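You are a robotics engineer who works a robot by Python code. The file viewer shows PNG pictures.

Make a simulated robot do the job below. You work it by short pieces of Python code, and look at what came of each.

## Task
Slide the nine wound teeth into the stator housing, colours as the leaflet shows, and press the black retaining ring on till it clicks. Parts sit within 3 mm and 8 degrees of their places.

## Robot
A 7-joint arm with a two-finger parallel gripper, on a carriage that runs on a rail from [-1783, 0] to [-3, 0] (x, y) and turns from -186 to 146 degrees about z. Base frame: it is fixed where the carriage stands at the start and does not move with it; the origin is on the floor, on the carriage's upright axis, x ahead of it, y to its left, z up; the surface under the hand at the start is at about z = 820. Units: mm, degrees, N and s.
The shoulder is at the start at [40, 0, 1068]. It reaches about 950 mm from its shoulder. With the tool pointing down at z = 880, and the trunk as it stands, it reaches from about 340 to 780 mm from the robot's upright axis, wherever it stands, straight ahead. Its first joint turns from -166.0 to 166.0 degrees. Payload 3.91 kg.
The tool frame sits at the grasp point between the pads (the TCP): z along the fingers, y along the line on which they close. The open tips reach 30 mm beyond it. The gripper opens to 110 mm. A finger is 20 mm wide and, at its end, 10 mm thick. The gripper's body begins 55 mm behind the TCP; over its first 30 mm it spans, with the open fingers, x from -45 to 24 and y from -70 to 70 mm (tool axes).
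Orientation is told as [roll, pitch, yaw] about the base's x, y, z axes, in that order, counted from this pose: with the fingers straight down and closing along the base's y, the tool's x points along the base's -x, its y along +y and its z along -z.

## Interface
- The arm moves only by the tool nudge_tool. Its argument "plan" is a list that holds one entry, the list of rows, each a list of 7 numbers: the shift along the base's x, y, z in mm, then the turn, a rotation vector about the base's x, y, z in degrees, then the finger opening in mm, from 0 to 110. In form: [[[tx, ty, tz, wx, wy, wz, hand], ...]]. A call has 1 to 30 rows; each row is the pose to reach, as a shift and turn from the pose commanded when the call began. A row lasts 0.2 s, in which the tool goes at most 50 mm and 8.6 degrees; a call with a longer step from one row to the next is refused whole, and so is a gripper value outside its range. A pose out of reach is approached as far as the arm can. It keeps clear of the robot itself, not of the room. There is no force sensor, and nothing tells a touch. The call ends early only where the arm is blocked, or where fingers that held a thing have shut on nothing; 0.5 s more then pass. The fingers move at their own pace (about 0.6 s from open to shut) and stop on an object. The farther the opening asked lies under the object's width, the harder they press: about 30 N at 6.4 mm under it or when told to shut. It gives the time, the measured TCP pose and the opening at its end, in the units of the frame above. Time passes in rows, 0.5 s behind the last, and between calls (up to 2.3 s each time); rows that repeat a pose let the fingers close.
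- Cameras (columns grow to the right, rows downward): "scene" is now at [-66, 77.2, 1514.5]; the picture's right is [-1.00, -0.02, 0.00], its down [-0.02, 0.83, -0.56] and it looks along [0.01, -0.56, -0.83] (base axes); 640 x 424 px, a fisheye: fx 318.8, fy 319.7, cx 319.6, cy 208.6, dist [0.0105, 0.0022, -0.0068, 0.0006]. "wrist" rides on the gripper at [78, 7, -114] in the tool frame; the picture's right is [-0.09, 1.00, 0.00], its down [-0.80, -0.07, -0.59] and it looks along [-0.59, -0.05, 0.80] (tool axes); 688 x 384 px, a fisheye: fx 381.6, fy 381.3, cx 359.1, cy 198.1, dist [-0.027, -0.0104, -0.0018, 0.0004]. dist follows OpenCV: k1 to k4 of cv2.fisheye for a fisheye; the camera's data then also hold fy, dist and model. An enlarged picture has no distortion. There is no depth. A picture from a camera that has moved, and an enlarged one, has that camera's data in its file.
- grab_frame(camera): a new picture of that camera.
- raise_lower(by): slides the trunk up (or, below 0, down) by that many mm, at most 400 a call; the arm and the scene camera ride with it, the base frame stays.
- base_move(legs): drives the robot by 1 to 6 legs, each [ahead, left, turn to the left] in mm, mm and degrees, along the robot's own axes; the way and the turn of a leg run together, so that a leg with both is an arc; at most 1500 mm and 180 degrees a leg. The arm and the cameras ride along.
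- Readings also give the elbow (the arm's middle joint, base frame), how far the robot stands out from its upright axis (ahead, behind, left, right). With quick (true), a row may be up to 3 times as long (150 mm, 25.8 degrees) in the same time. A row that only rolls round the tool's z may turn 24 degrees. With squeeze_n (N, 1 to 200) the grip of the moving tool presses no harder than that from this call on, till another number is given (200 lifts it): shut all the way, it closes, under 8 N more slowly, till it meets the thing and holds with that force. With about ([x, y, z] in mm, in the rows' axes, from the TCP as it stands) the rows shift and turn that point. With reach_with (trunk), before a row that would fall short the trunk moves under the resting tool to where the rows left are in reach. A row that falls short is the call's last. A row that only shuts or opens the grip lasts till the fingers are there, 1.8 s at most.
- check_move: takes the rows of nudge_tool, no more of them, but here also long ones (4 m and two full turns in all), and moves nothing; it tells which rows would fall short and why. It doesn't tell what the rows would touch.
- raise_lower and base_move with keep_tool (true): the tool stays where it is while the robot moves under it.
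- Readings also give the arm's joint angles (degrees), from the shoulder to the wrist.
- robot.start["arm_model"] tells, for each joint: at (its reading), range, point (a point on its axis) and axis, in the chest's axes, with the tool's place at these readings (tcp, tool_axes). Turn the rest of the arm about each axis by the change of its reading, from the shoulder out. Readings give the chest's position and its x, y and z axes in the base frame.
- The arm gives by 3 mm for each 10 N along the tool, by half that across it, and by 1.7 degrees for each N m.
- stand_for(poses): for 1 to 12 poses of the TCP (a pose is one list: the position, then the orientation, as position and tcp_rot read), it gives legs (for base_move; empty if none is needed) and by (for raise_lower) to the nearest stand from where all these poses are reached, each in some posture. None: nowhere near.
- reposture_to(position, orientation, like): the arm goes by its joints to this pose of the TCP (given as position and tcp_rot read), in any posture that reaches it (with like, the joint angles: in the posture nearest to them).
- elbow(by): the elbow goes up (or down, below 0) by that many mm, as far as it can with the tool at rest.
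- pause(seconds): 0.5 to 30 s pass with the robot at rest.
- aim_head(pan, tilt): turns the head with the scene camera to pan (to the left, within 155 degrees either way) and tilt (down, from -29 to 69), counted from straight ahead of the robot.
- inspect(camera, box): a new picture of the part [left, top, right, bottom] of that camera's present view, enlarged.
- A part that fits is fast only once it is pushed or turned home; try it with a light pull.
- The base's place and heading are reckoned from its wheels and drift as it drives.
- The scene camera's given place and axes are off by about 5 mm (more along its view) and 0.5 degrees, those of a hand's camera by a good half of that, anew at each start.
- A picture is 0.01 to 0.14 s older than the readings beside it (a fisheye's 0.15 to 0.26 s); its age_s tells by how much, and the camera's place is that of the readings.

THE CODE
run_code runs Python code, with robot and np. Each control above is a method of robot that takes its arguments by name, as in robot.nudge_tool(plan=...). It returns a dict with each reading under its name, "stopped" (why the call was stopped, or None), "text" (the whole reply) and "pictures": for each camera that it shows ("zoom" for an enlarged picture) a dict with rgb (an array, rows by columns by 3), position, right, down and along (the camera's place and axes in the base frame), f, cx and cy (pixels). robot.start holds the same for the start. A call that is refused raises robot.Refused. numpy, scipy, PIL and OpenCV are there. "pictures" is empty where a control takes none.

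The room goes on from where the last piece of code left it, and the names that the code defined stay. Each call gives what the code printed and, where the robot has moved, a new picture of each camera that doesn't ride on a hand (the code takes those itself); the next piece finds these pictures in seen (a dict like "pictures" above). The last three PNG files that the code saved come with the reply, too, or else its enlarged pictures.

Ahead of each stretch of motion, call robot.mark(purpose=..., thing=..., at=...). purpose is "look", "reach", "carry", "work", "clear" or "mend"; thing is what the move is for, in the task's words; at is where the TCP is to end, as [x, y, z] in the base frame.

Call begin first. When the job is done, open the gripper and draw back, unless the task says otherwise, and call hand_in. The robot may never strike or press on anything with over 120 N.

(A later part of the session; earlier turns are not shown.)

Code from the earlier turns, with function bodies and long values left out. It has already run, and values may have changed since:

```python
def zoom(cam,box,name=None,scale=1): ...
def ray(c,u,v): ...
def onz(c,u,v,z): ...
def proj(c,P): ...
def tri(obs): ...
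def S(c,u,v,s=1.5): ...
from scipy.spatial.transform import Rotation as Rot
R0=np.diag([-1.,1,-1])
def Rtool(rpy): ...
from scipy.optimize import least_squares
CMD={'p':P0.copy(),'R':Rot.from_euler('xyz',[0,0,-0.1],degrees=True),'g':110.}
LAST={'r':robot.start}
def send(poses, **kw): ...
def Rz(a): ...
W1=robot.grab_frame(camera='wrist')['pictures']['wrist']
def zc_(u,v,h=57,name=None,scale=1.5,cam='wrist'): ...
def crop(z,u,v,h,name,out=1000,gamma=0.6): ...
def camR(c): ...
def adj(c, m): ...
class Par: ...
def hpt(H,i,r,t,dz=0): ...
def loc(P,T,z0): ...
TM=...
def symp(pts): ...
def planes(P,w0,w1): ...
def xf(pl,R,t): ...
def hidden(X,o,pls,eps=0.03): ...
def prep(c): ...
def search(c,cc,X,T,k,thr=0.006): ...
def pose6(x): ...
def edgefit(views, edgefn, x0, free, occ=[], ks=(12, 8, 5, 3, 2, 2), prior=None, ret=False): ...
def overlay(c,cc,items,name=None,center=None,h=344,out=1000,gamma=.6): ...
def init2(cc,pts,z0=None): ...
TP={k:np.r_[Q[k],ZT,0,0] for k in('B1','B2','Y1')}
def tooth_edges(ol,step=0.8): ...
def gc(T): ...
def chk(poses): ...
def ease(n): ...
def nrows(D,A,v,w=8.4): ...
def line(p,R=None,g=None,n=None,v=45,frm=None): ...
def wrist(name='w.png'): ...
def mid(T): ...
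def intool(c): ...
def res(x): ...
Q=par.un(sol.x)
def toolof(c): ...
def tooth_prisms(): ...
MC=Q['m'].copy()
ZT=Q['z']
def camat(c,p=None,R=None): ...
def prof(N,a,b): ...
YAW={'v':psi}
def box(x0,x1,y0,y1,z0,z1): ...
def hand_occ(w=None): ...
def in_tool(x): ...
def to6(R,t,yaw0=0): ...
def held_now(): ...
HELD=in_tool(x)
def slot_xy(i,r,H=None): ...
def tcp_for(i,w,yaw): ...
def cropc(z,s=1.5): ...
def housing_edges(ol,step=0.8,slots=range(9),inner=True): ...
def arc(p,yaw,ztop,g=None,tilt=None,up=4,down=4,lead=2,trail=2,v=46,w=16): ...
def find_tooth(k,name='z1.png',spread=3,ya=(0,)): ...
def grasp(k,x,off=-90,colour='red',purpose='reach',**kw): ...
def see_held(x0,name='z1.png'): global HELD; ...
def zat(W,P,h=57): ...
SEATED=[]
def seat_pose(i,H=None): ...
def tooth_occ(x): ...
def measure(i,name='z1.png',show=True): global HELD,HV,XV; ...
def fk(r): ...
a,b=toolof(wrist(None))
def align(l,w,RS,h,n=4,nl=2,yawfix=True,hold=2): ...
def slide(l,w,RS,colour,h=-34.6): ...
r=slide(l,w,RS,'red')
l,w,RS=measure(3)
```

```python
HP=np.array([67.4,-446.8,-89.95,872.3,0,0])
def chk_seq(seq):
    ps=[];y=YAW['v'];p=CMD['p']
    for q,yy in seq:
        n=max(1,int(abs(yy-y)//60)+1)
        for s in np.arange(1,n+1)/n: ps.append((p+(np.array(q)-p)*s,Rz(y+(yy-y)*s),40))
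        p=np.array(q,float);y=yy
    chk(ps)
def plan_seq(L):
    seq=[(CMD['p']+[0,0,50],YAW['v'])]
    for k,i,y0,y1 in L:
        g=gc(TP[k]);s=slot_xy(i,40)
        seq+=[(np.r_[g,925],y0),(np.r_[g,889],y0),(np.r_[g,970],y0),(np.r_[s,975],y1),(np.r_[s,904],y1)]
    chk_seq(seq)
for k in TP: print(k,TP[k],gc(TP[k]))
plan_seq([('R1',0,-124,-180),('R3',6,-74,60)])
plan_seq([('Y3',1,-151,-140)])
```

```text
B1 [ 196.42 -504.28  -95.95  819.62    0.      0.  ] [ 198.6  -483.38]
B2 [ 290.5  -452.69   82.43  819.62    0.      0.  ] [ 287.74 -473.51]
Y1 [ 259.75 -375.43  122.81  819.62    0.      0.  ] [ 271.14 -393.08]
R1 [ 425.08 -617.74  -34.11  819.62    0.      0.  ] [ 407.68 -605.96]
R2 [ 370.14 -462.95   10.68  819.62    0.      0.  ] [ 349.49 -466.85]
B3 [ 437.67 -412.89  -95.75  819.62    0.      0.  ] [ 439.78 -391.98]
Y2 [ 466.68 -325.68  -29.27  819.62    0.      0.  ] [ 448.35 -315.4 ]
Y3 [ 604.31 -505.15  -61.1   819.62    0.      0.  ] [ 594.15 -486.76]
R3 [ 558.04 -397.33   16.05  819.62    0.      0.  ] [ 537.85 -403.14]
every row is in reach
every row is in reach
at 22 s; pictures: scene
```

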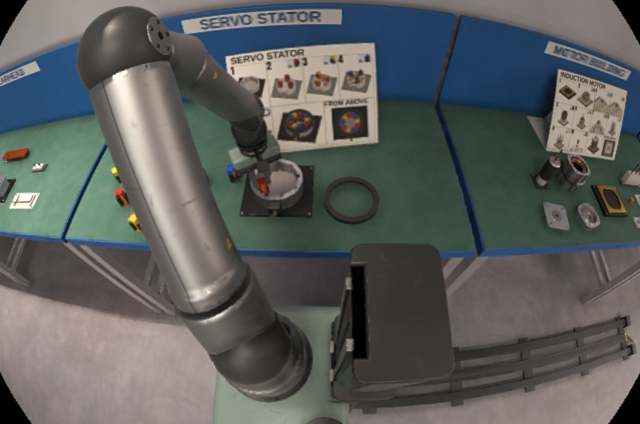

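```python
COL={'R':'red','Y':'yellow','B':'blue'}
def release(i,colour):
    robot.mark(purpose='clear',thing=colour+' wound tooth',at=list(map(float,CMD['p']+[0,0,1.5])))
    r=send([(CMD['p']+[0,0,1.5],CMD['R'],40)]*2);SEATED.append(i)
    return r
def go_tooth(k,yaw):
    g=gc(TP[k]);y=TP[k][2]-90;y+=360*np.round((yaw-y)/360)
    if LAST['r']['grip_width']<30: send([(CMD['p'],CMD['R'],40)])
    assert LAST['r']['grip_width']>30
    ps=arc([g[0],g[1],922],y,948,g=40,up=3,lead=2,trail=1,down=4);ps+=[ps[-1]]
    robot.mark(purpose='reach',thing=COL[k[0]]+' wound tooth',at=[float(g[0]),float(g[1]),889.])
    r=send(ps);YAW['v']=y
    return find_tooth(k)
release(3,'red')
xr,inf=go_tooth('R1',-124)
```

```text
rows 2 cmd [ 101.54 -426.62  905.5 ] [  0.     0.   -60.29] | got [102.2, -425.3, 906.7] [0.0, 0.0, -60.3] g 40.6 j [57.9, 29.2, -28.4, 120.6, 23.6, 35.5, -42.4] stopped None t 22.1
rows 15 cmd [ 407.68 -605.96  922.  ] [   0.      0.   -124.11] | got [407.4, -603.9, 922.1] [0.2, -0.1, -123.9] g 40.6 j [45.0, 66.6, -37.3, 46.9, 35.1, 74.7, 51.6] stopped None t 25.3
R1 [ 425.08 -617.74  -34.11  819.62    0.      0.  ] -> [ 423.7  -619.29  -34.08  818.54    0.      0.  ] {'n': 528, 'med': 0.49, 'inl': 0.76} cap [ 406.29 -607.52]
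at 25 s; pictures: scene, z1.png
```

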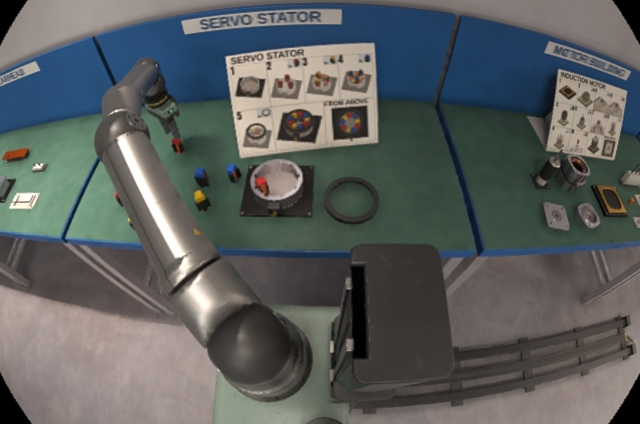

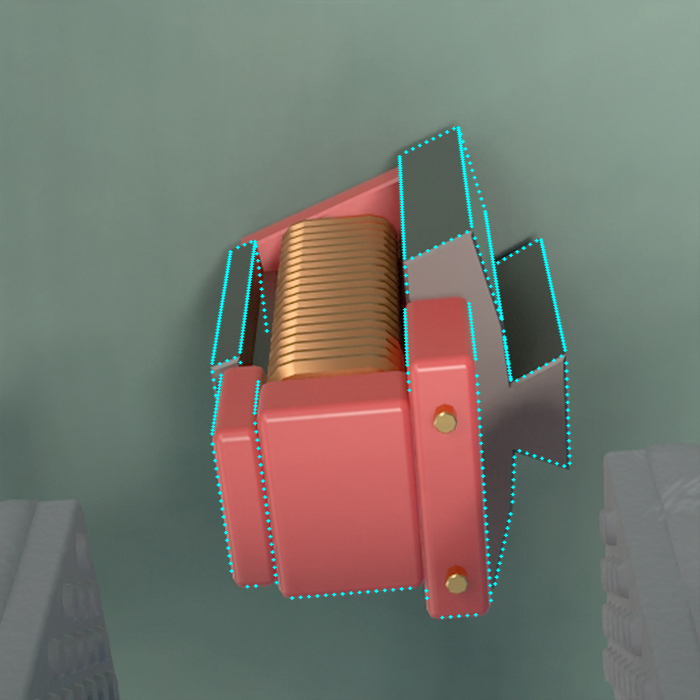

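```python
sc=adj(robot.start['pictures']['scene'],Q['s']);w1=adj(W1,MC+Q['v1'])
A=onz(sc,240,157,ZT);B=onz(sc,379,143,ZT);print(A,B,onz(w1,237,40,ZT))
n=np.cross(ray(w1,237,40),ray(w1,0,214));d=ray(sc,224,56);C=sc['position']+d*((w1['position']-sc['position'])@n)/(d@n);print(C)
ps=arc(np.r_[slot_xy(0,40),946],-180,975);print(np.array([p for p,_,_ in ps]))
```

```text
[ 200.06 -573.24  819.62] [-223.2  -637.71  819.62] [ 195.29 -565.97  819.62]
[ 149.22 -503.65 1199.87]
[[ 407.68 -605.96  928.84]
 [ 407.68 -605.96  948.73]
 [ 400.26 -603.36  968.45]
 [ 374.87 -594.47  975.  ]
 [ 337.13 -581.25  975.  ]
 [ 297.14 -567.25  975.  ]
 [ 257.15 -553.24  975.  ]
 [ 217.17 -539.24  975.  ]
 [ 177.18 -525.23  975.  ]
 [ 137.19 -511.23  975.  ]
 [  99.59 -498.06  975.  ]
 [  74.54 -489.29  971.26]
 [  67.43 -486.8   960.38]
 [  67.43 -486.8   949.59]
 [  67.43 -486.8   946.  ]]
at 25 s; pictures: none, as the robot has not moved
```

```python
e=(B-A)/np.linalg.norm(B-A);nb=np.array([-e[1],e[0],0]);nb*=np.sign(-nb[1])
s=least_squares(lambda q:np.r_[proj(sc,A+nb*q[0]+[0,0,q[1]])[0]-[224,56],proj(sc,B+nb*q[0]+[0,0,q[1]])[0]-[375,43]],[100,250]);print(s.x,s.fun)
up=nb*s.x[0]+[0,0,s.x[1]];LN=np.cross(e,up);LN/=np.linalg.norm(LN);LN*=np.sign(LN[1]);LA=np.array([197,-566,820.])
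def leaf_clear(ps):
    pts=np.array([[x,y,z] for x in(-50,35) for y in(-75,75) for z in(-55,-130)]+[[x,y,z] for x in(55,110) for y in(-25,40) for z in(-90,-150)]+[[x,y,72] for x in(-20,20) for y in(-25,25)],float)
    return min(((pts@(R.as_matrix()@R0).T+p-LA)@LN).min() for p,R,g in ps if p[0]<320)
print(LN,leaf_clear(ps),[round(leaf_clear([(np.r_[slot_xy(i,40),903],Rz(-180+40*i),0)])) for i in range(9)])
```

```text
[149.51 265.49] [ 1.94 -0.5   1.27  0.23]
[-0.13  0.86  0.49] -0.9916684425717497 [66, 68, 90, 114, 128, 134, 120, 106, 75]
at 25 s; pictures: none, as the robot has not moved
```

```python
LE=e.copy()
def leaf_clear(ps):
    pts=np.array([[x,y,z] for x in(-50,35) for y in(-75,75) for z in(-55,-130)]+[[x,y,z] for x in(55,110) for y in(-25,40) for z in(-90,-150)]+[[x,y,72] for x in(-20,20) for y in(-25,25)],float)
    X=np.vstack([pts@(R.as_matrix()@R0).T+p-LA for p,R,g in ps]);a=X@LN;b=-(X@LE)
    return np.where(b>0,np.hypot(np.maximum(a,0),b),a).min()
def arc(p,yaw,ztop,g=None,tilt=None,up=4,down=4,lead=2,trail=2,v=46,w=16,bow=0):
    p0=CMD['p'];p=np.array(p,float);y0=YAW['v'];g=CMD['g'] if g is None else g
    t0=(CMD['R']*Rz(y0).inv()).as_rotvec();t1=np.zeros(3) if tilt is None else tilt
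    for n in range(max(3,max(up,down)-lead-trail),40):
        N=n+lead+trail;s=prof(N,lead,lead+n)
        z=p0[2]+(ztop-p0[2])*prof(N,0,up)+(p[2]-ztop)*prof(N,N-down,N)
        P=np.c_[p0[None,:2]+(p-p0)[None,:2]*s[:,None],z];Y=y0+(yaw-y0)*s;P[:,1]+=bow*4*s*(1-s)
        if np.linalg.norm(np.diff(np.vstack([p0,P]),axis=0),axis=1).max()<=v and np.abs(np.diff(np.r_[y0,Y])).max()<=w: break
    return [(P[i],Rot.from_rotvec(t0+(t1-t0)*s[i])*Rz(Y[i]),g) for i in range(N)]
def pick_carry(k,x,i,yaw,bow=0,w=8.5):
    r=grasp(k,x,colour=COL[k[0]])
    xh,inf=see_held(x,'z2.png')
    assert 22.5<r['grip_width']<24.8 and inf['inl']>.65
    y=YAW['v']+(HP[2]+40*i-xh[2]);y+=360*np.round((yaw-y)/360)
    ps=arc(tcp_for(i,3,y),y,976,bow=bow,w=w,down=4,trail=3);ps+=[ps[-1]]*min(2,30-len(ps));c=leaf_clear(ps);print('leaflet clearance',c);assert c>25
    robot.mark(purpose='carry',thing=COL[k[0]]+' wound tooth',at=list(map(float,tcp_for(i,-37.6,y))))
    r=send(ps);YAW['v']=y
    if r['grip_width']>20 and not r['stopped']: return measure(i)
    wrist();raise RuntimeError('lost')
l,w,RS=pick_carry('R1',xr,0,-180,bow=25)
```

```text
rows 4 cmd [ 406.29 -607.52  888.04] [   0.      0.   -124.08] | got [405.5, -605.7, 888.2] [0.2, -0.1, -123.9] g 23.4 j [45.4, 68.8, -36.3, 47.7, 35.5, 71.6, 51.0] stopped None t 26.5
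held [ 424.72 -618.34  -33.84  819.92    0.06   -0.54] {'n': 393, 'med': 0.4, 'inl': 0.82} in tool [ 1.36 21.33 68.12]
leaflet clearance 58.549420379715265
rows 18 cmd [  66.16 -486.47  943.42] [  0.     0.   179.81] | got [66.8, -485.1, 943.1] [0.1, 0.0, 180.0] g 23.4 j [45.7, 41.0, -55.2, 108.8, 42.1, 53.3, 58.6] stopped None t 30.2
tooth {'n': 399, 'med': 0.48, 'inl': 0.85} in tool [ 1.37 21.32 68.12] | housing [  68.03 -447.4   -89.92  872.21    0.06   -0.01] {'n': 833, 'med': 0.19, 'inl': 0.94}
dovetail foot vs slot (radial, tangential, height) [-0.65 -0.63  7.38] turn (u,v,z) [-0.06 -0.46 -0.09]
at 30 s; pictures: scene, z2.png, z1.png
```

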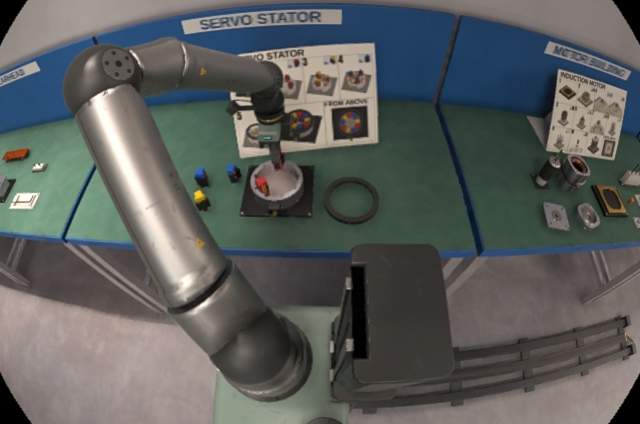

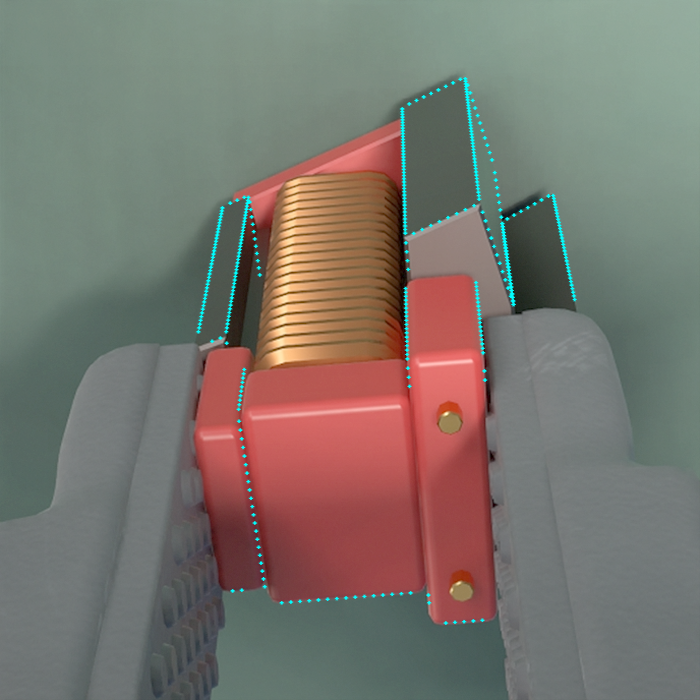

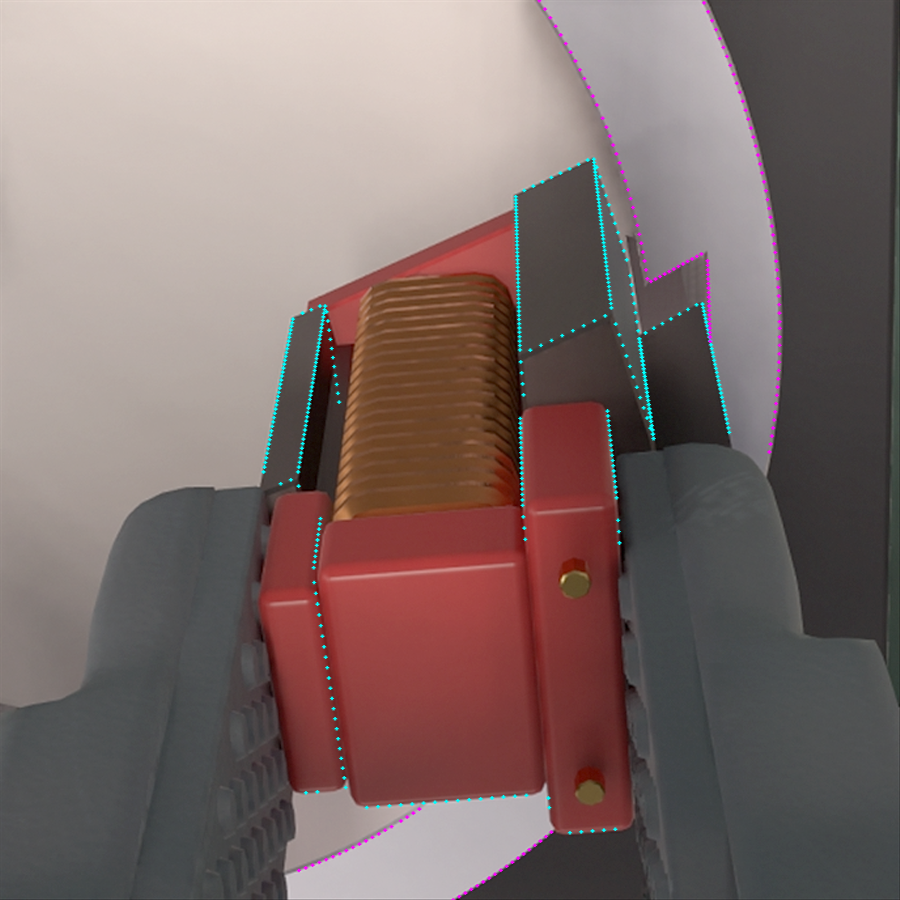

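```python
def insert(i,colour,l,w,RS):
    z0=HELD[1][2]
    r=send(align(l,w,RS,-3.0,n=5,hold=1));l,w,RS=measure(i,'z2.png')
    if l[2]>-1.8 or abs(HELD[1][2]-z0)>.8: print('NOT IN');return False,l,w,RS
    l2=l.copy();l2[:2]*=.6
    r=slide(l2,w,RS,colour);l,w,RS=measure(i)
    return l[2]<-32.3,l,w,RS
ok,l,w,RS=insert(0,'red',l,w,RS);print(ok)
```

```text
rows 6 cmd [  66.8  -487.11  933.04] [  0.     0.   179.81] | got [67.2, -485.8, 933.8] [0.0, -0.1, 180.0] g 23.4 j [46.3, 42.0, -54.1, 109.0, 43.1, 52.2, 58.1] stopped None t 31.6
tooth {'n': 339, 'med': 0.48, 'inl': 0.78} in tool [ 1.41 21.35 67.93] | housing [  67.29 -447.28  -89.97  869.89   -0.1     0.02] {'n': 813, 'med': 0.21, 'inl': 0.95}
dovetail foot vs slot (radial, tangential, height) [ 0.15  0.82 -0.45] turn (u,v,z) [ 0.   -0.52  0.  ]
NOT IN
False
at 32 s; pictures: scene, z2.png
```

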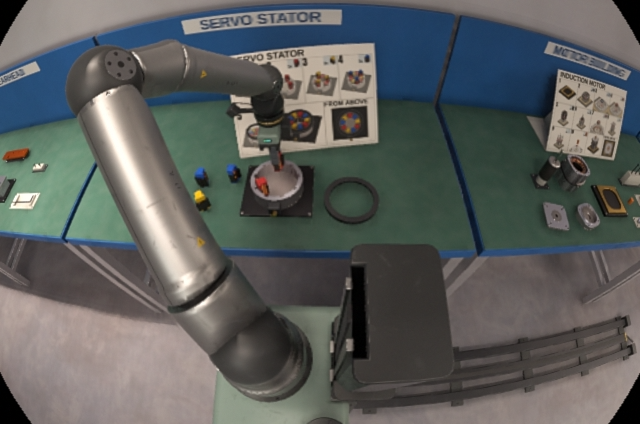

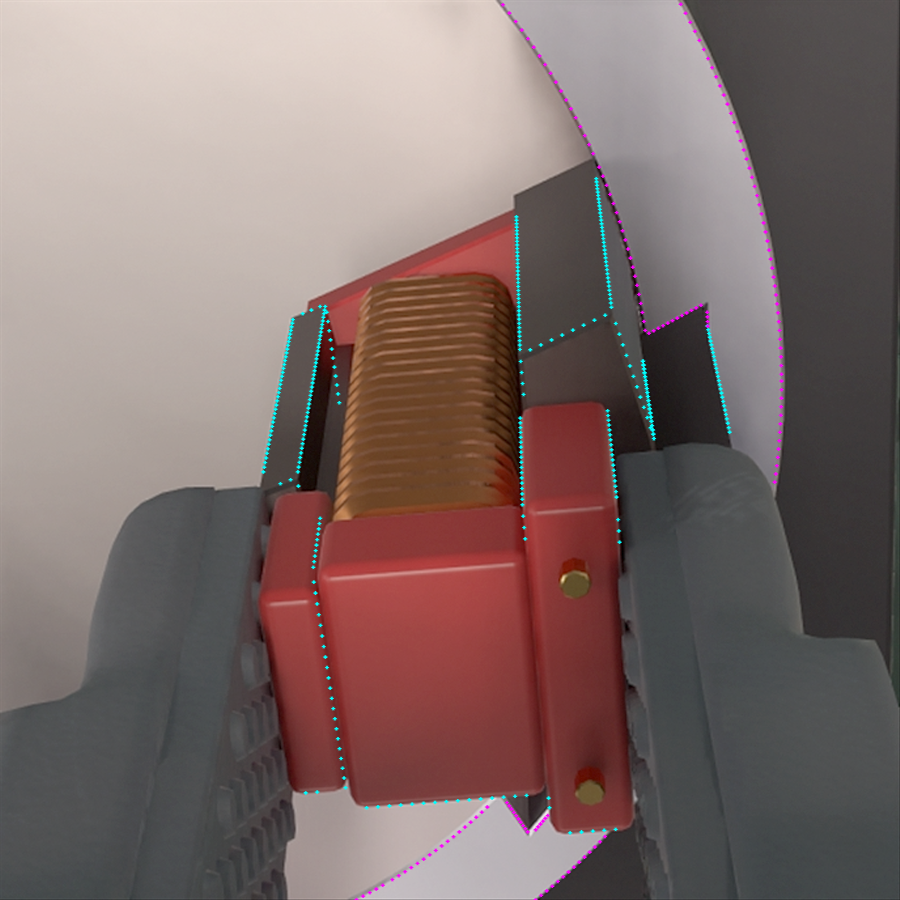

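```python
def nudge_in(i,l,RS,colour):
    d=RS@np.array([-l[0],-l[1],0]);d[2]=0;p=CMD['p']
    robot.mark(purpose='work',thing=colour+' wound tooth',at=list(map(float,p+d+[0,0,-31.5])))
    ps=[(p+d*a+[0,0,b],CMD['R'],0) for a,b in((.5,1.6),(1,2.0),(1,1.2),(1,0),(1,-.5),(1,-.5))]
    send(ps);return measure(i,'z2.png')
l,w,RS=nudge_in(0,l,RS,'red')
if l[2]<-1.8:
    l2=l.copy();l2[:2]*=.6
    r=slide(l2,w,RS,'red');l,w,RS=measure(0)
```

```text
rows 6 cmd [  65.98 -486.96  932.54] [  0.     0.   179.81] | got [64.3, -485.7, 932.4] [0.0, -0.1, -180.0] g 23.4 j [46.4, 41.8, -54.1, 109.2, 43.2, 52.1, 57.8] stopped None t 32.8
tooth {'n': 332, 'med': 0.47, 'inl': 0.76} in tool [ 1.48 21.4  67.72] | housing [  67.44 -447.9   -89.95  871.74   -0.09   -0.03] {'n': 839, 'med': 0.2, 'inl': 0.93}
dovetail foot vs slot (radial, tangential, height) [-0.57 -0.09 -2.65] turn (u,v,z) [-0.03 -0.48  0.02]
rows 7 cmd [  66.03 -487.3   900.59] [  0.     0.   179.81] | got [66.3, -485.6, 901.0] [-0.1, 0.0, 180.0] g 23.4 j [48.6, 44.5, -51.0, 109.5, 46.1, 49.3, 55.9] stopped None t 34.3
tooth {'n': 179, 'med': 0.44, 'inl': 0.96} in tool [ 1.09 21.26 68.12] | housing [  67.52 -447.29  -90.14  870.4     0.27   -0.25] {'n': 649, 'med': 0.25, 'inl': 0.89}
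dovetail foot vs slot (radial, tangential, height) [  0.09  -0.47 -33.89] turn (u,v,z) [-0.4  -0.19 -0.23]
at 34 s; pictures: scene, z2.png, z1.png
```

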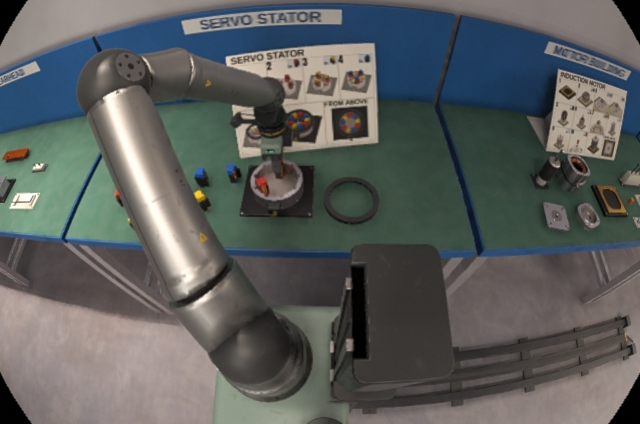

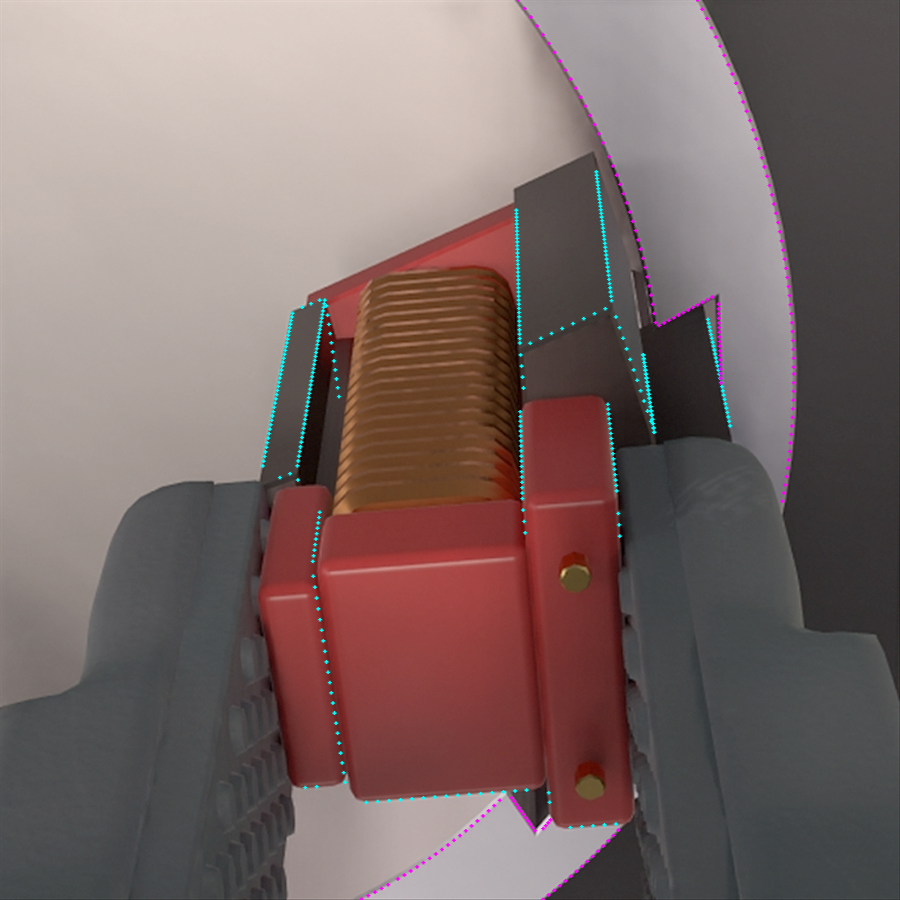

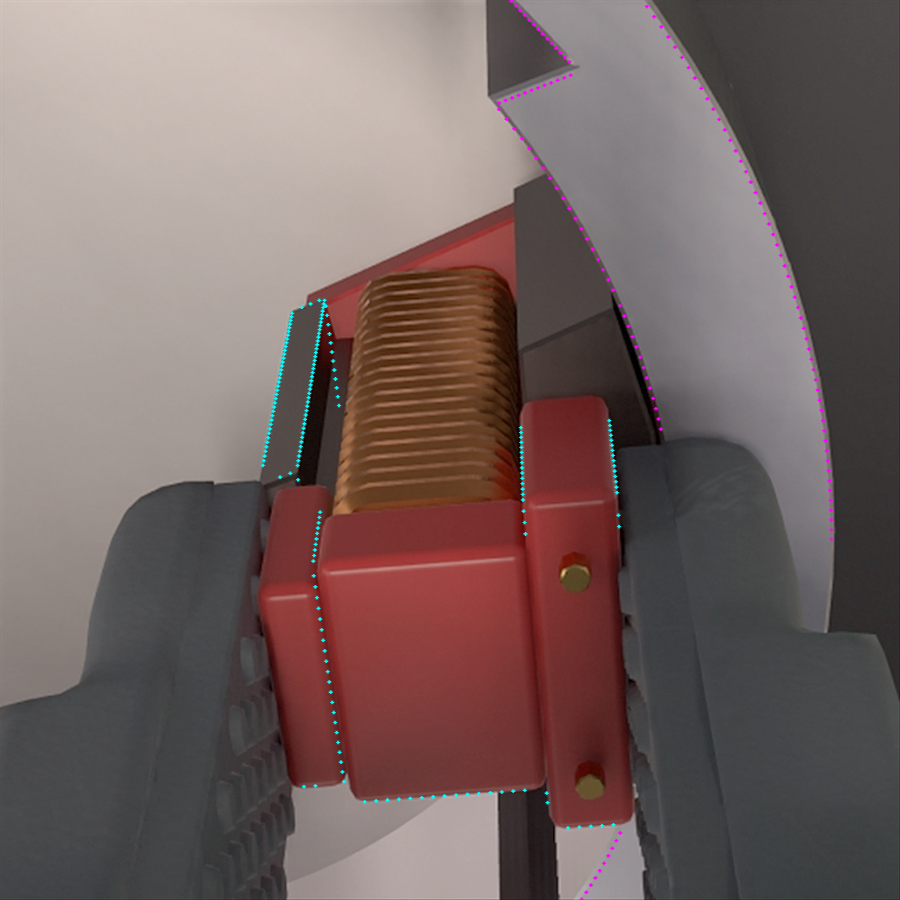

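```python
HP=np.array([67.4,-447.1,-89.95,872.25,0,0])
def go_tooth(k,yaw,bow=0,**kw):
    g=gc(TP[k]);y=TP[k][2]-90;y+=360*np.round((yaw-y)/360)
    if LAST['r']['grip_width']<30: send([(CMD['p'],CMD['R'],40)])
    assert LAST['r']['grip_width']>30
    ps=arc([g[0],g[1],922],y,948,g=40,up=3,lead=2,trail=1,down=4,bow=bow,w=8.5);ps+=[ps[-1]]*min(2,30-len(ps))
    c=leaf_clear(ps);print('leaflet clearance',c);assert c>20
    robot.mark(purpose='reach',thing=COL[k[0]]+' wound tooth',at=[float(g[0]),float(g[1]),889.])
    r=send(ps);YAW['v']=y
    return find_tooth(k,**kw)
release(0,'red')
xr,inf=go_tooth('R3',-74,ya=(-4,0,4))
```

```text
rows 2 cmd [  66.03 -487.3   902.09] [  0.     0.   179.81] | got [66.3, -485.6, 900.8] [-0.1, 0.0, 180.0] g 40.2 j [48.6, 44.5, -51.0, 109.6, 46.0, 49.2, 55.9] stopped None t 34.9
leaflet clearance 71.04086668001575
rows 20 cmd [ 537.85 -403.14  922.  ] [  0.     0.   -73.95] | got [537.6, -403.0, 922.3] [0.1, -0.1, -74.1] g 40.2 j [23.9, 52.4, -26.6, 72.4, 24.1, 60.5, 20.7] stopped None t 39.0
R3 [ 558.04 -397.33   16.05  819.62    0.      0.  ] -> [ 557.23 -400.23    8.82  820.13    0.      0.  ] {'n': 507, 'med': 0.47, 'inl': 0.8} cap [ 536.47 -403.45]
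at 39 s; pictures: scene, z1.png
```

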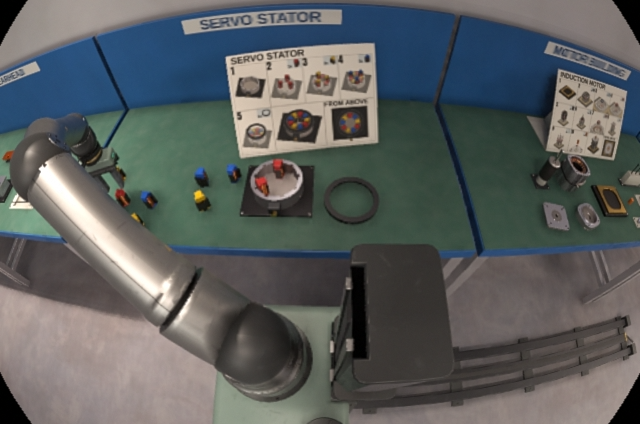

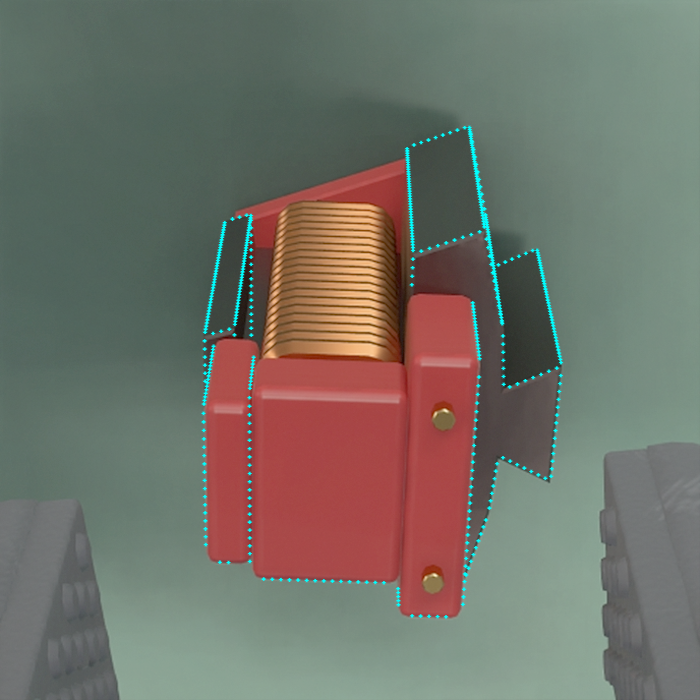

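```python
def chk(poses):
    rows=[[*map(float,(np.array(p)-CMD['p'])),*map(float,(R*CMD['R'].inv()).as_rotvec(degrees=True)),float(g)] for p,R,g in poses]
    t=robot.check_move(plan=[rows])['text'];print(t);return t.startswith('every row is in reach')
GW=39.8
def pick_carry(k,x,i,yaw,bow=0,w=8.5):
    x=x.copy();x[3]=(x[3]+819.7*2)/3
    r=grasp(k,x,colour=COL[k[0]])
    xh,inf=see_held(x,'z2.png')
    assert 22.5<r['grip_width']<24.8 and inf['inl']>.65
    y=YAW['v']+(HP[2]+40*i-xh[2]);y+=360*np.round((yaw-y)/360)
    ps=arc(tcp_for(i,2.5,y),y,974,bow=bow,w=w,down=4,trail=3);ps+=[ps[-1]]*min(2,30-len(ps));c=leaf_clear(ps);print('leaflet clearance',c);assert c>25
    assert chk(ps)
    robot.mark(purpose='carry',thing=COL[k[0]]+' wound tooth',at=list(map(float,tcp_for(i,-37.6,y))))
    r=send(ps);YAW['v']=y
    if r['grip_width']>20 and not r['stopped']: return measure(i)
    wrist();raise RuntimeError('lost')
l,w,RS=pick_carry('R3',xr,6,60)
```

```text
rows 4 cmd [ 536.47 -403.45  889.64] [  0.     0.   -81.18] | got [537.5, -402.5, 888.6] [-0.1, 0.0, -81.0] g 23.4 j [23.8, 55.3, -27.0, 72.9, 26.3, 57.8, 26.1] stopped None t 40.3
held [ 557.21 -399.83    8.81  820.97   -0.04    0.09] {'n': 381, 'med': 0.43, 'inl': 0.81} in tool [ 0.4  21.05 68.67]
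leaflet clearance 139.44039733346114
every row is in reach
rows 27 cmd [  32.98 -426.81  943.42] [ 0.    0.   60.06] | got [30.9, -425.7, 942.3] [0.0, 0.0, 60.1] g 23.4 j [83.3, 21.6, -9.0, 120.6, 5.4, 38.2, -156.1] stopped None t 45.8
tooth {'n': 378, 'med': 0.46, 'inl': 0.82} in tool [ 0.42 20.92 68.53] | housing [  67.63 -447.77  -90.16  872.85   -0.14   -0.07] {'n': 800, 'med': 0.29, 'inl': 0.8}
dovetail foot vs slot (radial, tangential, height) [ 0.42 -0.21  6.25] turn (u,v,z) [-0.24  0.17  0.3 ]
at 46 s; pictures: scene, z2.png, z1.png
```

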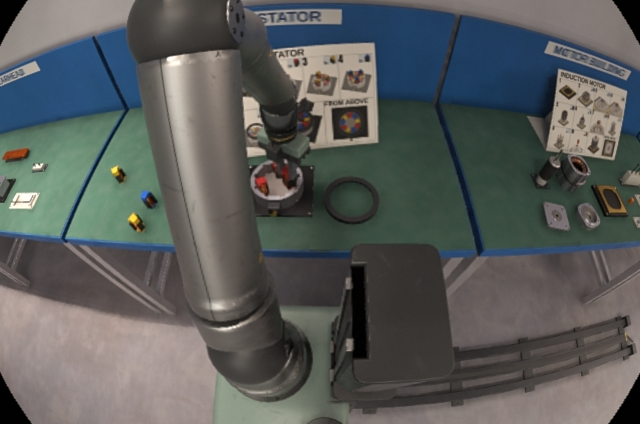

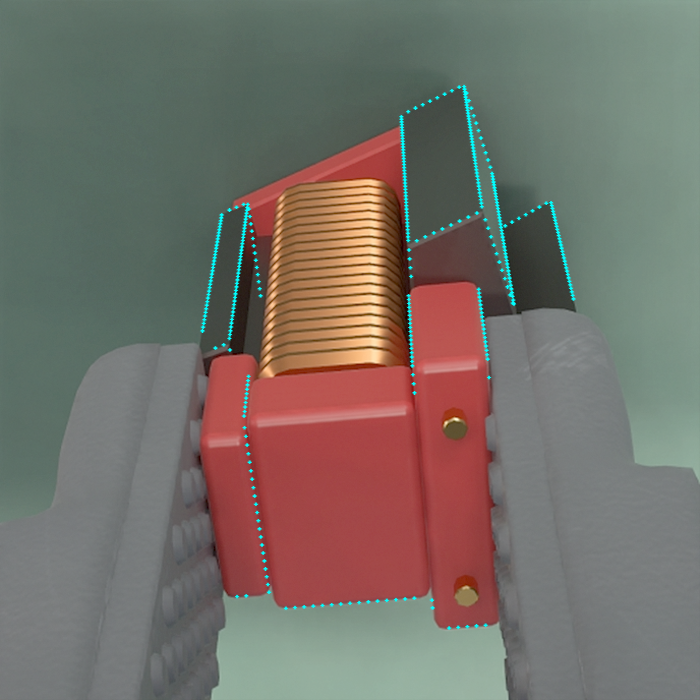

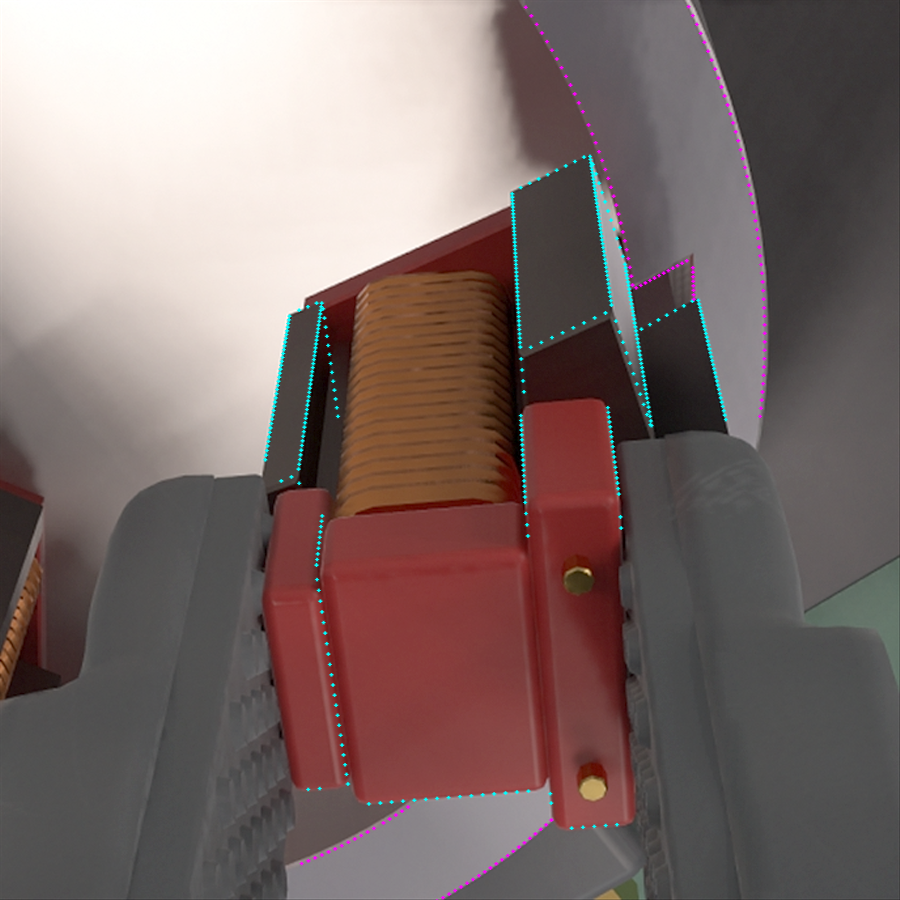

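```python
def insert(i,colour,l,w,RS,blend=.35):
    z0=HELD[1][2]
    l=l+blend*(RS.T@np.r_[HV[:2]-HP[:2],0])+[.05,0,0]
    r=send(align(l,w,RS,-3.0,n=5,hold=1));l,w,RS=measure(i,'z2.png')
    if l[2]>-1.8 or abs(HELD[1][2]-z0)>.8: print('NOT IN');return False,l,w,RS
    l2=l.copy();l2[:2]*=.6
    r=slide(l2,w,RS,colour);l,w,RS=measure(i)
    return l[2]<-32.3,l,w,RS
ok,l,w,RS=insert(6,'red',l,w,RS);print(ok)
```

```text
rows 6 cmd [  33.21 -426.99  934.17] [ 0.    0.   60.06] | got [32.8, -425.8, 934.6] [0.0, 0.0, 60.1] g 23.4 j [83.4, 22.5, -8.8, 120.7, 5.7, 37.1, -156.2] stopped None t 47.1
tooth {'n': 334, 'med': 0.4, 'inl': 0.77} in tool [ 0.3  20.89 68.56] | housing [  66.97 -447.14  -90.1   870.62   -0.08    0.01] {'n': 767, 'med': 0.29, 'inl': 0.88}
dovetail foot vs slot (radial, tangential, height) [-0.8  -0.13 -0.79] turn (u,v,z) [-0.28  0.16  0.2 ]
NOT IN
False
at 47 s; pictures: scene, z2.png
```

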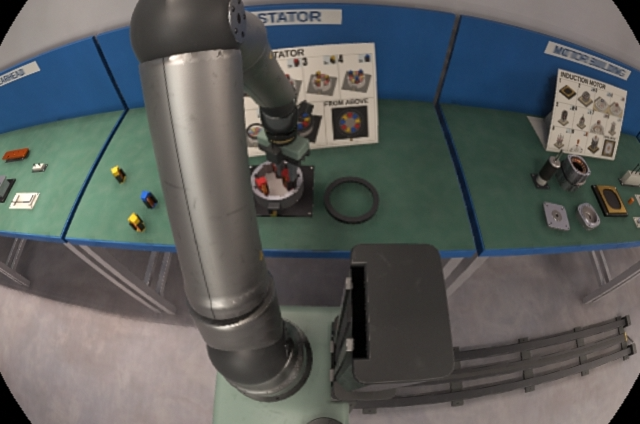

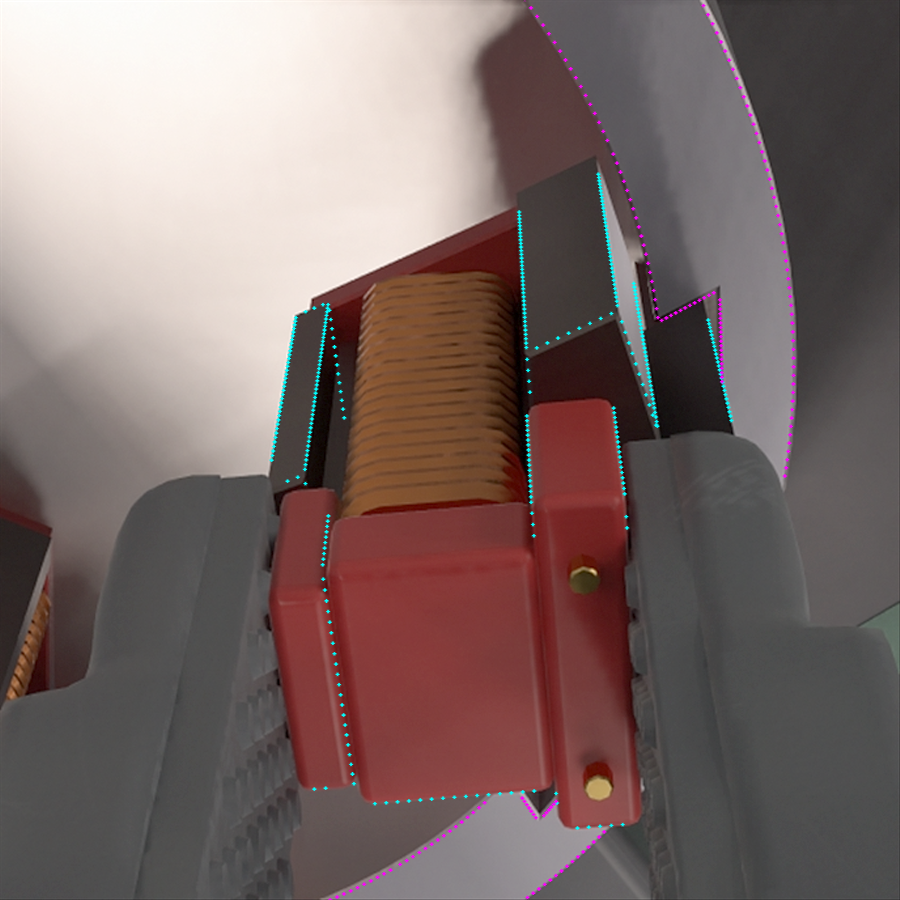

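```python
l,w,RS=nudge_in(6,l,RS,'red')
if l[2]<-1.8:
    l2=l.copy();l2[:2]*=.6
    r=slide(l2,w,RS,'red');l,w,RS=measure(6)
```

```text
rows 6 cmd [  32.46 -426.7   933.67] [ 0.    0.   60.06] | got [32.6, -426.1, 934.0] [0.0, 0.0, 60.1] g 23.4 j [83.5, 22.7, -8.8, 120.7, 5.7, 36.9, -156.3] stopped None t 48.4
tooth {'n': 335, 'med': 0.47, 'inl': 0.76} in tool [ 0.34 20.91 68.56] | housing [  66.93 -446.92  -89.99  872.6    -0.34   -0.05] {'n': 768, 'med': 0.35, 'inl': 0.77}
dovetail foot vs slot (radial, tangential, height) [-0.13  0.08 -3.48] turn (u,v,z) [-0.41  0.33  0.11]
rows 7 cmd [  32.41 -426.61  902.54] [ 0.    0.   60.06] | got [32.6, -425.4, 901.9] [0.0, 0.0, 60.1] g 23.4 j [84.3, 26.4, -7.9, 121.6, 6.6, 32.4, -157.1] stopped None t 50.0
tooth {'n': 182, 'med': 0.45, 'inl': 0.96} in tool [ 0.13 20.84 68.93] | housing [  67.18 -447.31  -90.04  872.19   -0.51    0.26] {'n': 650, 'med': 0.34, 'inl': 0.88}
dovetail foot vs slot (radial, tangential, height) [ -0.04  -0.36 -34.88] turn (u,v,z) [-0.11  0.67 -0.08]
at 50 s; pictures: scene, z2.png, z1.png
```

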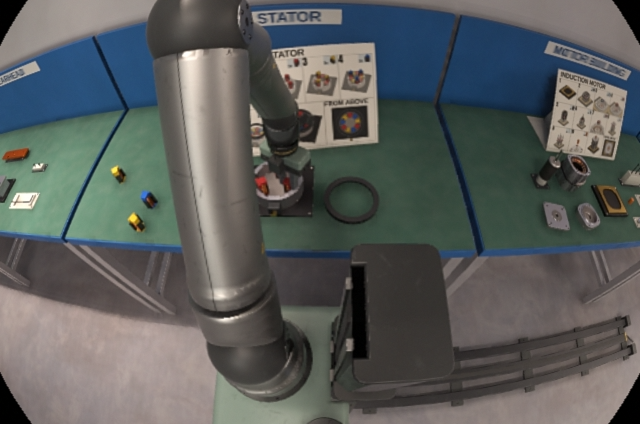

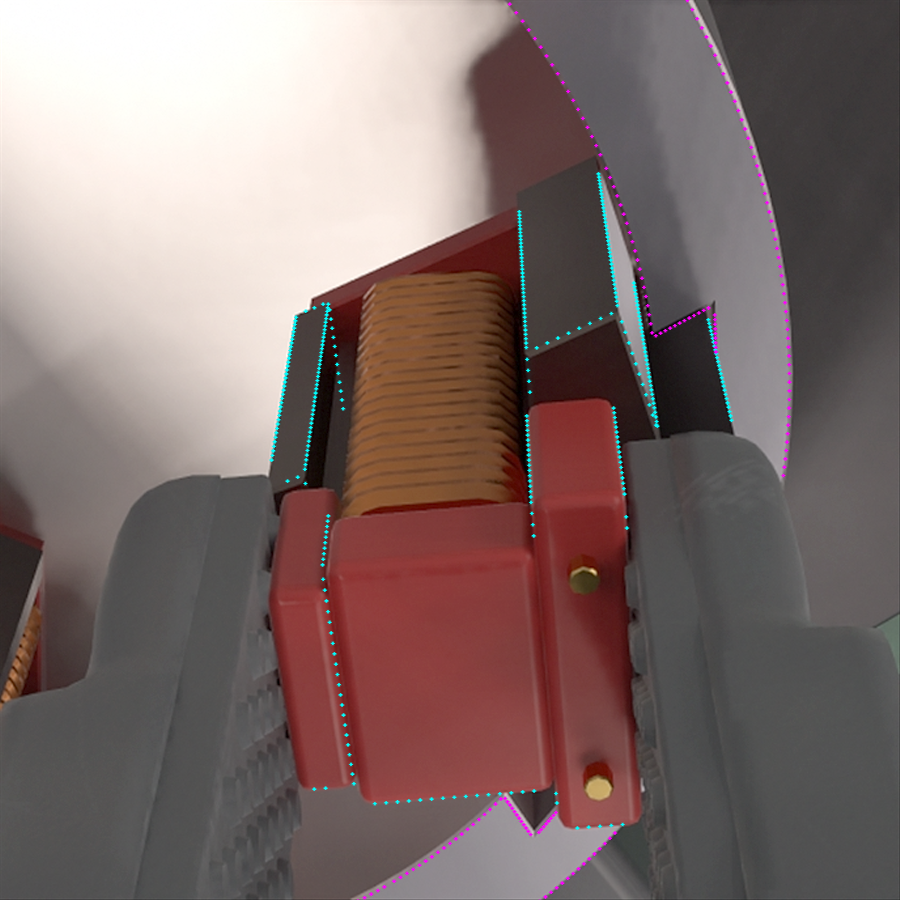

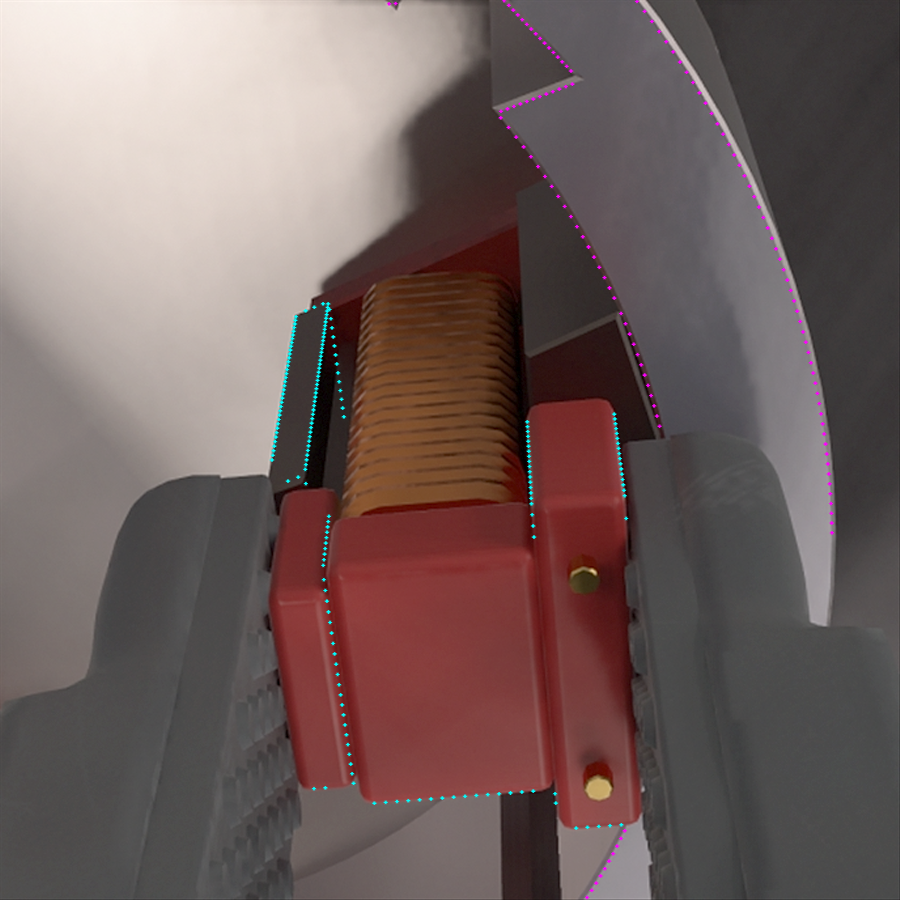

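```python
HP=np.array([67.2,-447.1,-90.0,872.25,0,0])
release(6,'red')
xr,inf=go_tooth('Y1',33)
```

```text
rows 2 cmd [  32.41 -426.61  904.04] [ 0.    0.   60.06] | got [32.7, -425.0, 904.2] [0.0, 0.0, 60.1] g 40.6 j [84.3, 26.3, -7.9, 121.6, 6.5, 32.5, -157.0] stopped None t 50.5
leaflet clearance 125.45721802124147
rows 13 cmd [ 271.14 -393.08  922.  ] [ 0.    0.   32.81] | got [270.7, -392.6, 921.8] [0.1, -0.3, 33.0] g 40.6 j [50.8, 27.4, -10.6, 115.5, 8.3, 38.0, -99.8] stopped None t 53.3
Y1 [ 259.75 -375.43  122.81  819.62    0.      0.  ] -> [ 258.52 -376.31  123.12  820.13    0.      0.  ] {'n': 506, 'med': 0.52, 'inl': 0.84} cap [ 270.  -393.9]
at 53 s; pictures: scene, z1.png
```

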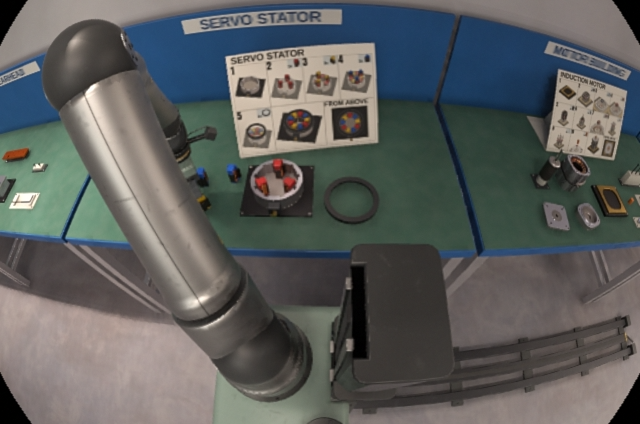

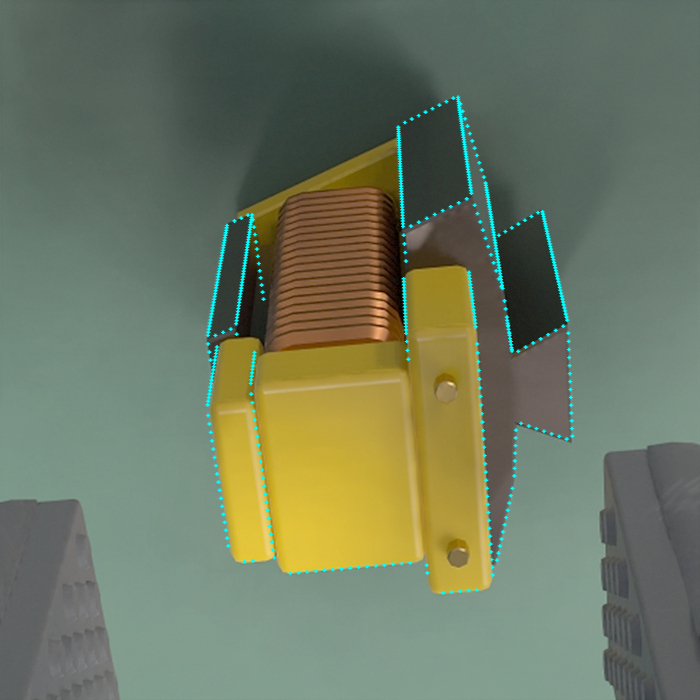

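```python
def pick_carry(k,x,i,yaw,bow=0,w=8.5):
    x=x.copy();x[3]=(x[3]+819.9)/2
    r=grasp(k,x,colour=COL[k[0]])
    xh,inf=see_held(x,'z2.png')
    assert 22.5<r['grip_width']<24.8 and inf['inl']>.65
    y=YAW['v']+(HP[2]+40*i-xh[2]);y+=360*np.round((yaw-y)/360)
    ps=arc(tcp_for(i,2.5,y),y,974,bow=bow,w=w,down=5,trail=4);ps+=[ps[-1]]*min(1,30-len(ps));c=leaf_clear(ps);print('leaflet clearance',c);assert c>25
    assert chk(ps)
    robot.mark(purpose='carry',thing=COL[k[0]]+' wound tooth',at=list(map(float,tcp_for(i,-37.6,y))))
    r=send(ps);YAW['v']=y
    if r['grip_width']>20 and not r['stopped']: return measure(i)
    wrist();raise RuntimeError('lost')
l,w,RS=pick_carry('Y1',xr,4,-20)
```

```text
rows 4 cmd [ 270.   -393.9   889.82] [ 0.    0.   33.12] | got [270.2, -393.4, 888.8] [-0.2, 0.1, 33.5] g 23.4 j [51.7, 31.0, -9.6, 116.3, 9.0, 33.2, -101.0] stopped None t 54.9
held [ 258.25 -376.34  122.77  820.33    0.01   -0.2 ] {'n': 385, 'med': 0.45, 'inl': 0.85} in tool [ 0.24 21.13 69.49]
leaflet clearance 146.86971266651938
every row is in reach
rows 16 cmd [  81.19 -409.76  944.24] [  0.     0.   -19.64] | got [80.9, -407.5, 944.6] [-0.1, 0.1, -19.3] g 23.4 j [62.1, 21.3, -25.4, 123.4, 14.6, 38.0, -78.3] stopped None t 58.2
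tooth {'n': 381, 'med': 0.45, 'inl': 0.81} in tool [ 0.18 21.12 69.54] | housing [  68.05 -447.88  -90.41  870.95    0.08    0.28] {'n': 714, 'med': 0.26, 'inl': 0.88}
dovetail foot vs slot (radial, tangential, height) [0.44 1.44 7.73] turn (u,v,z) [-0.09  0.08  0.38]
at 58 s; pictures: scene, z2.png, z1.png
```

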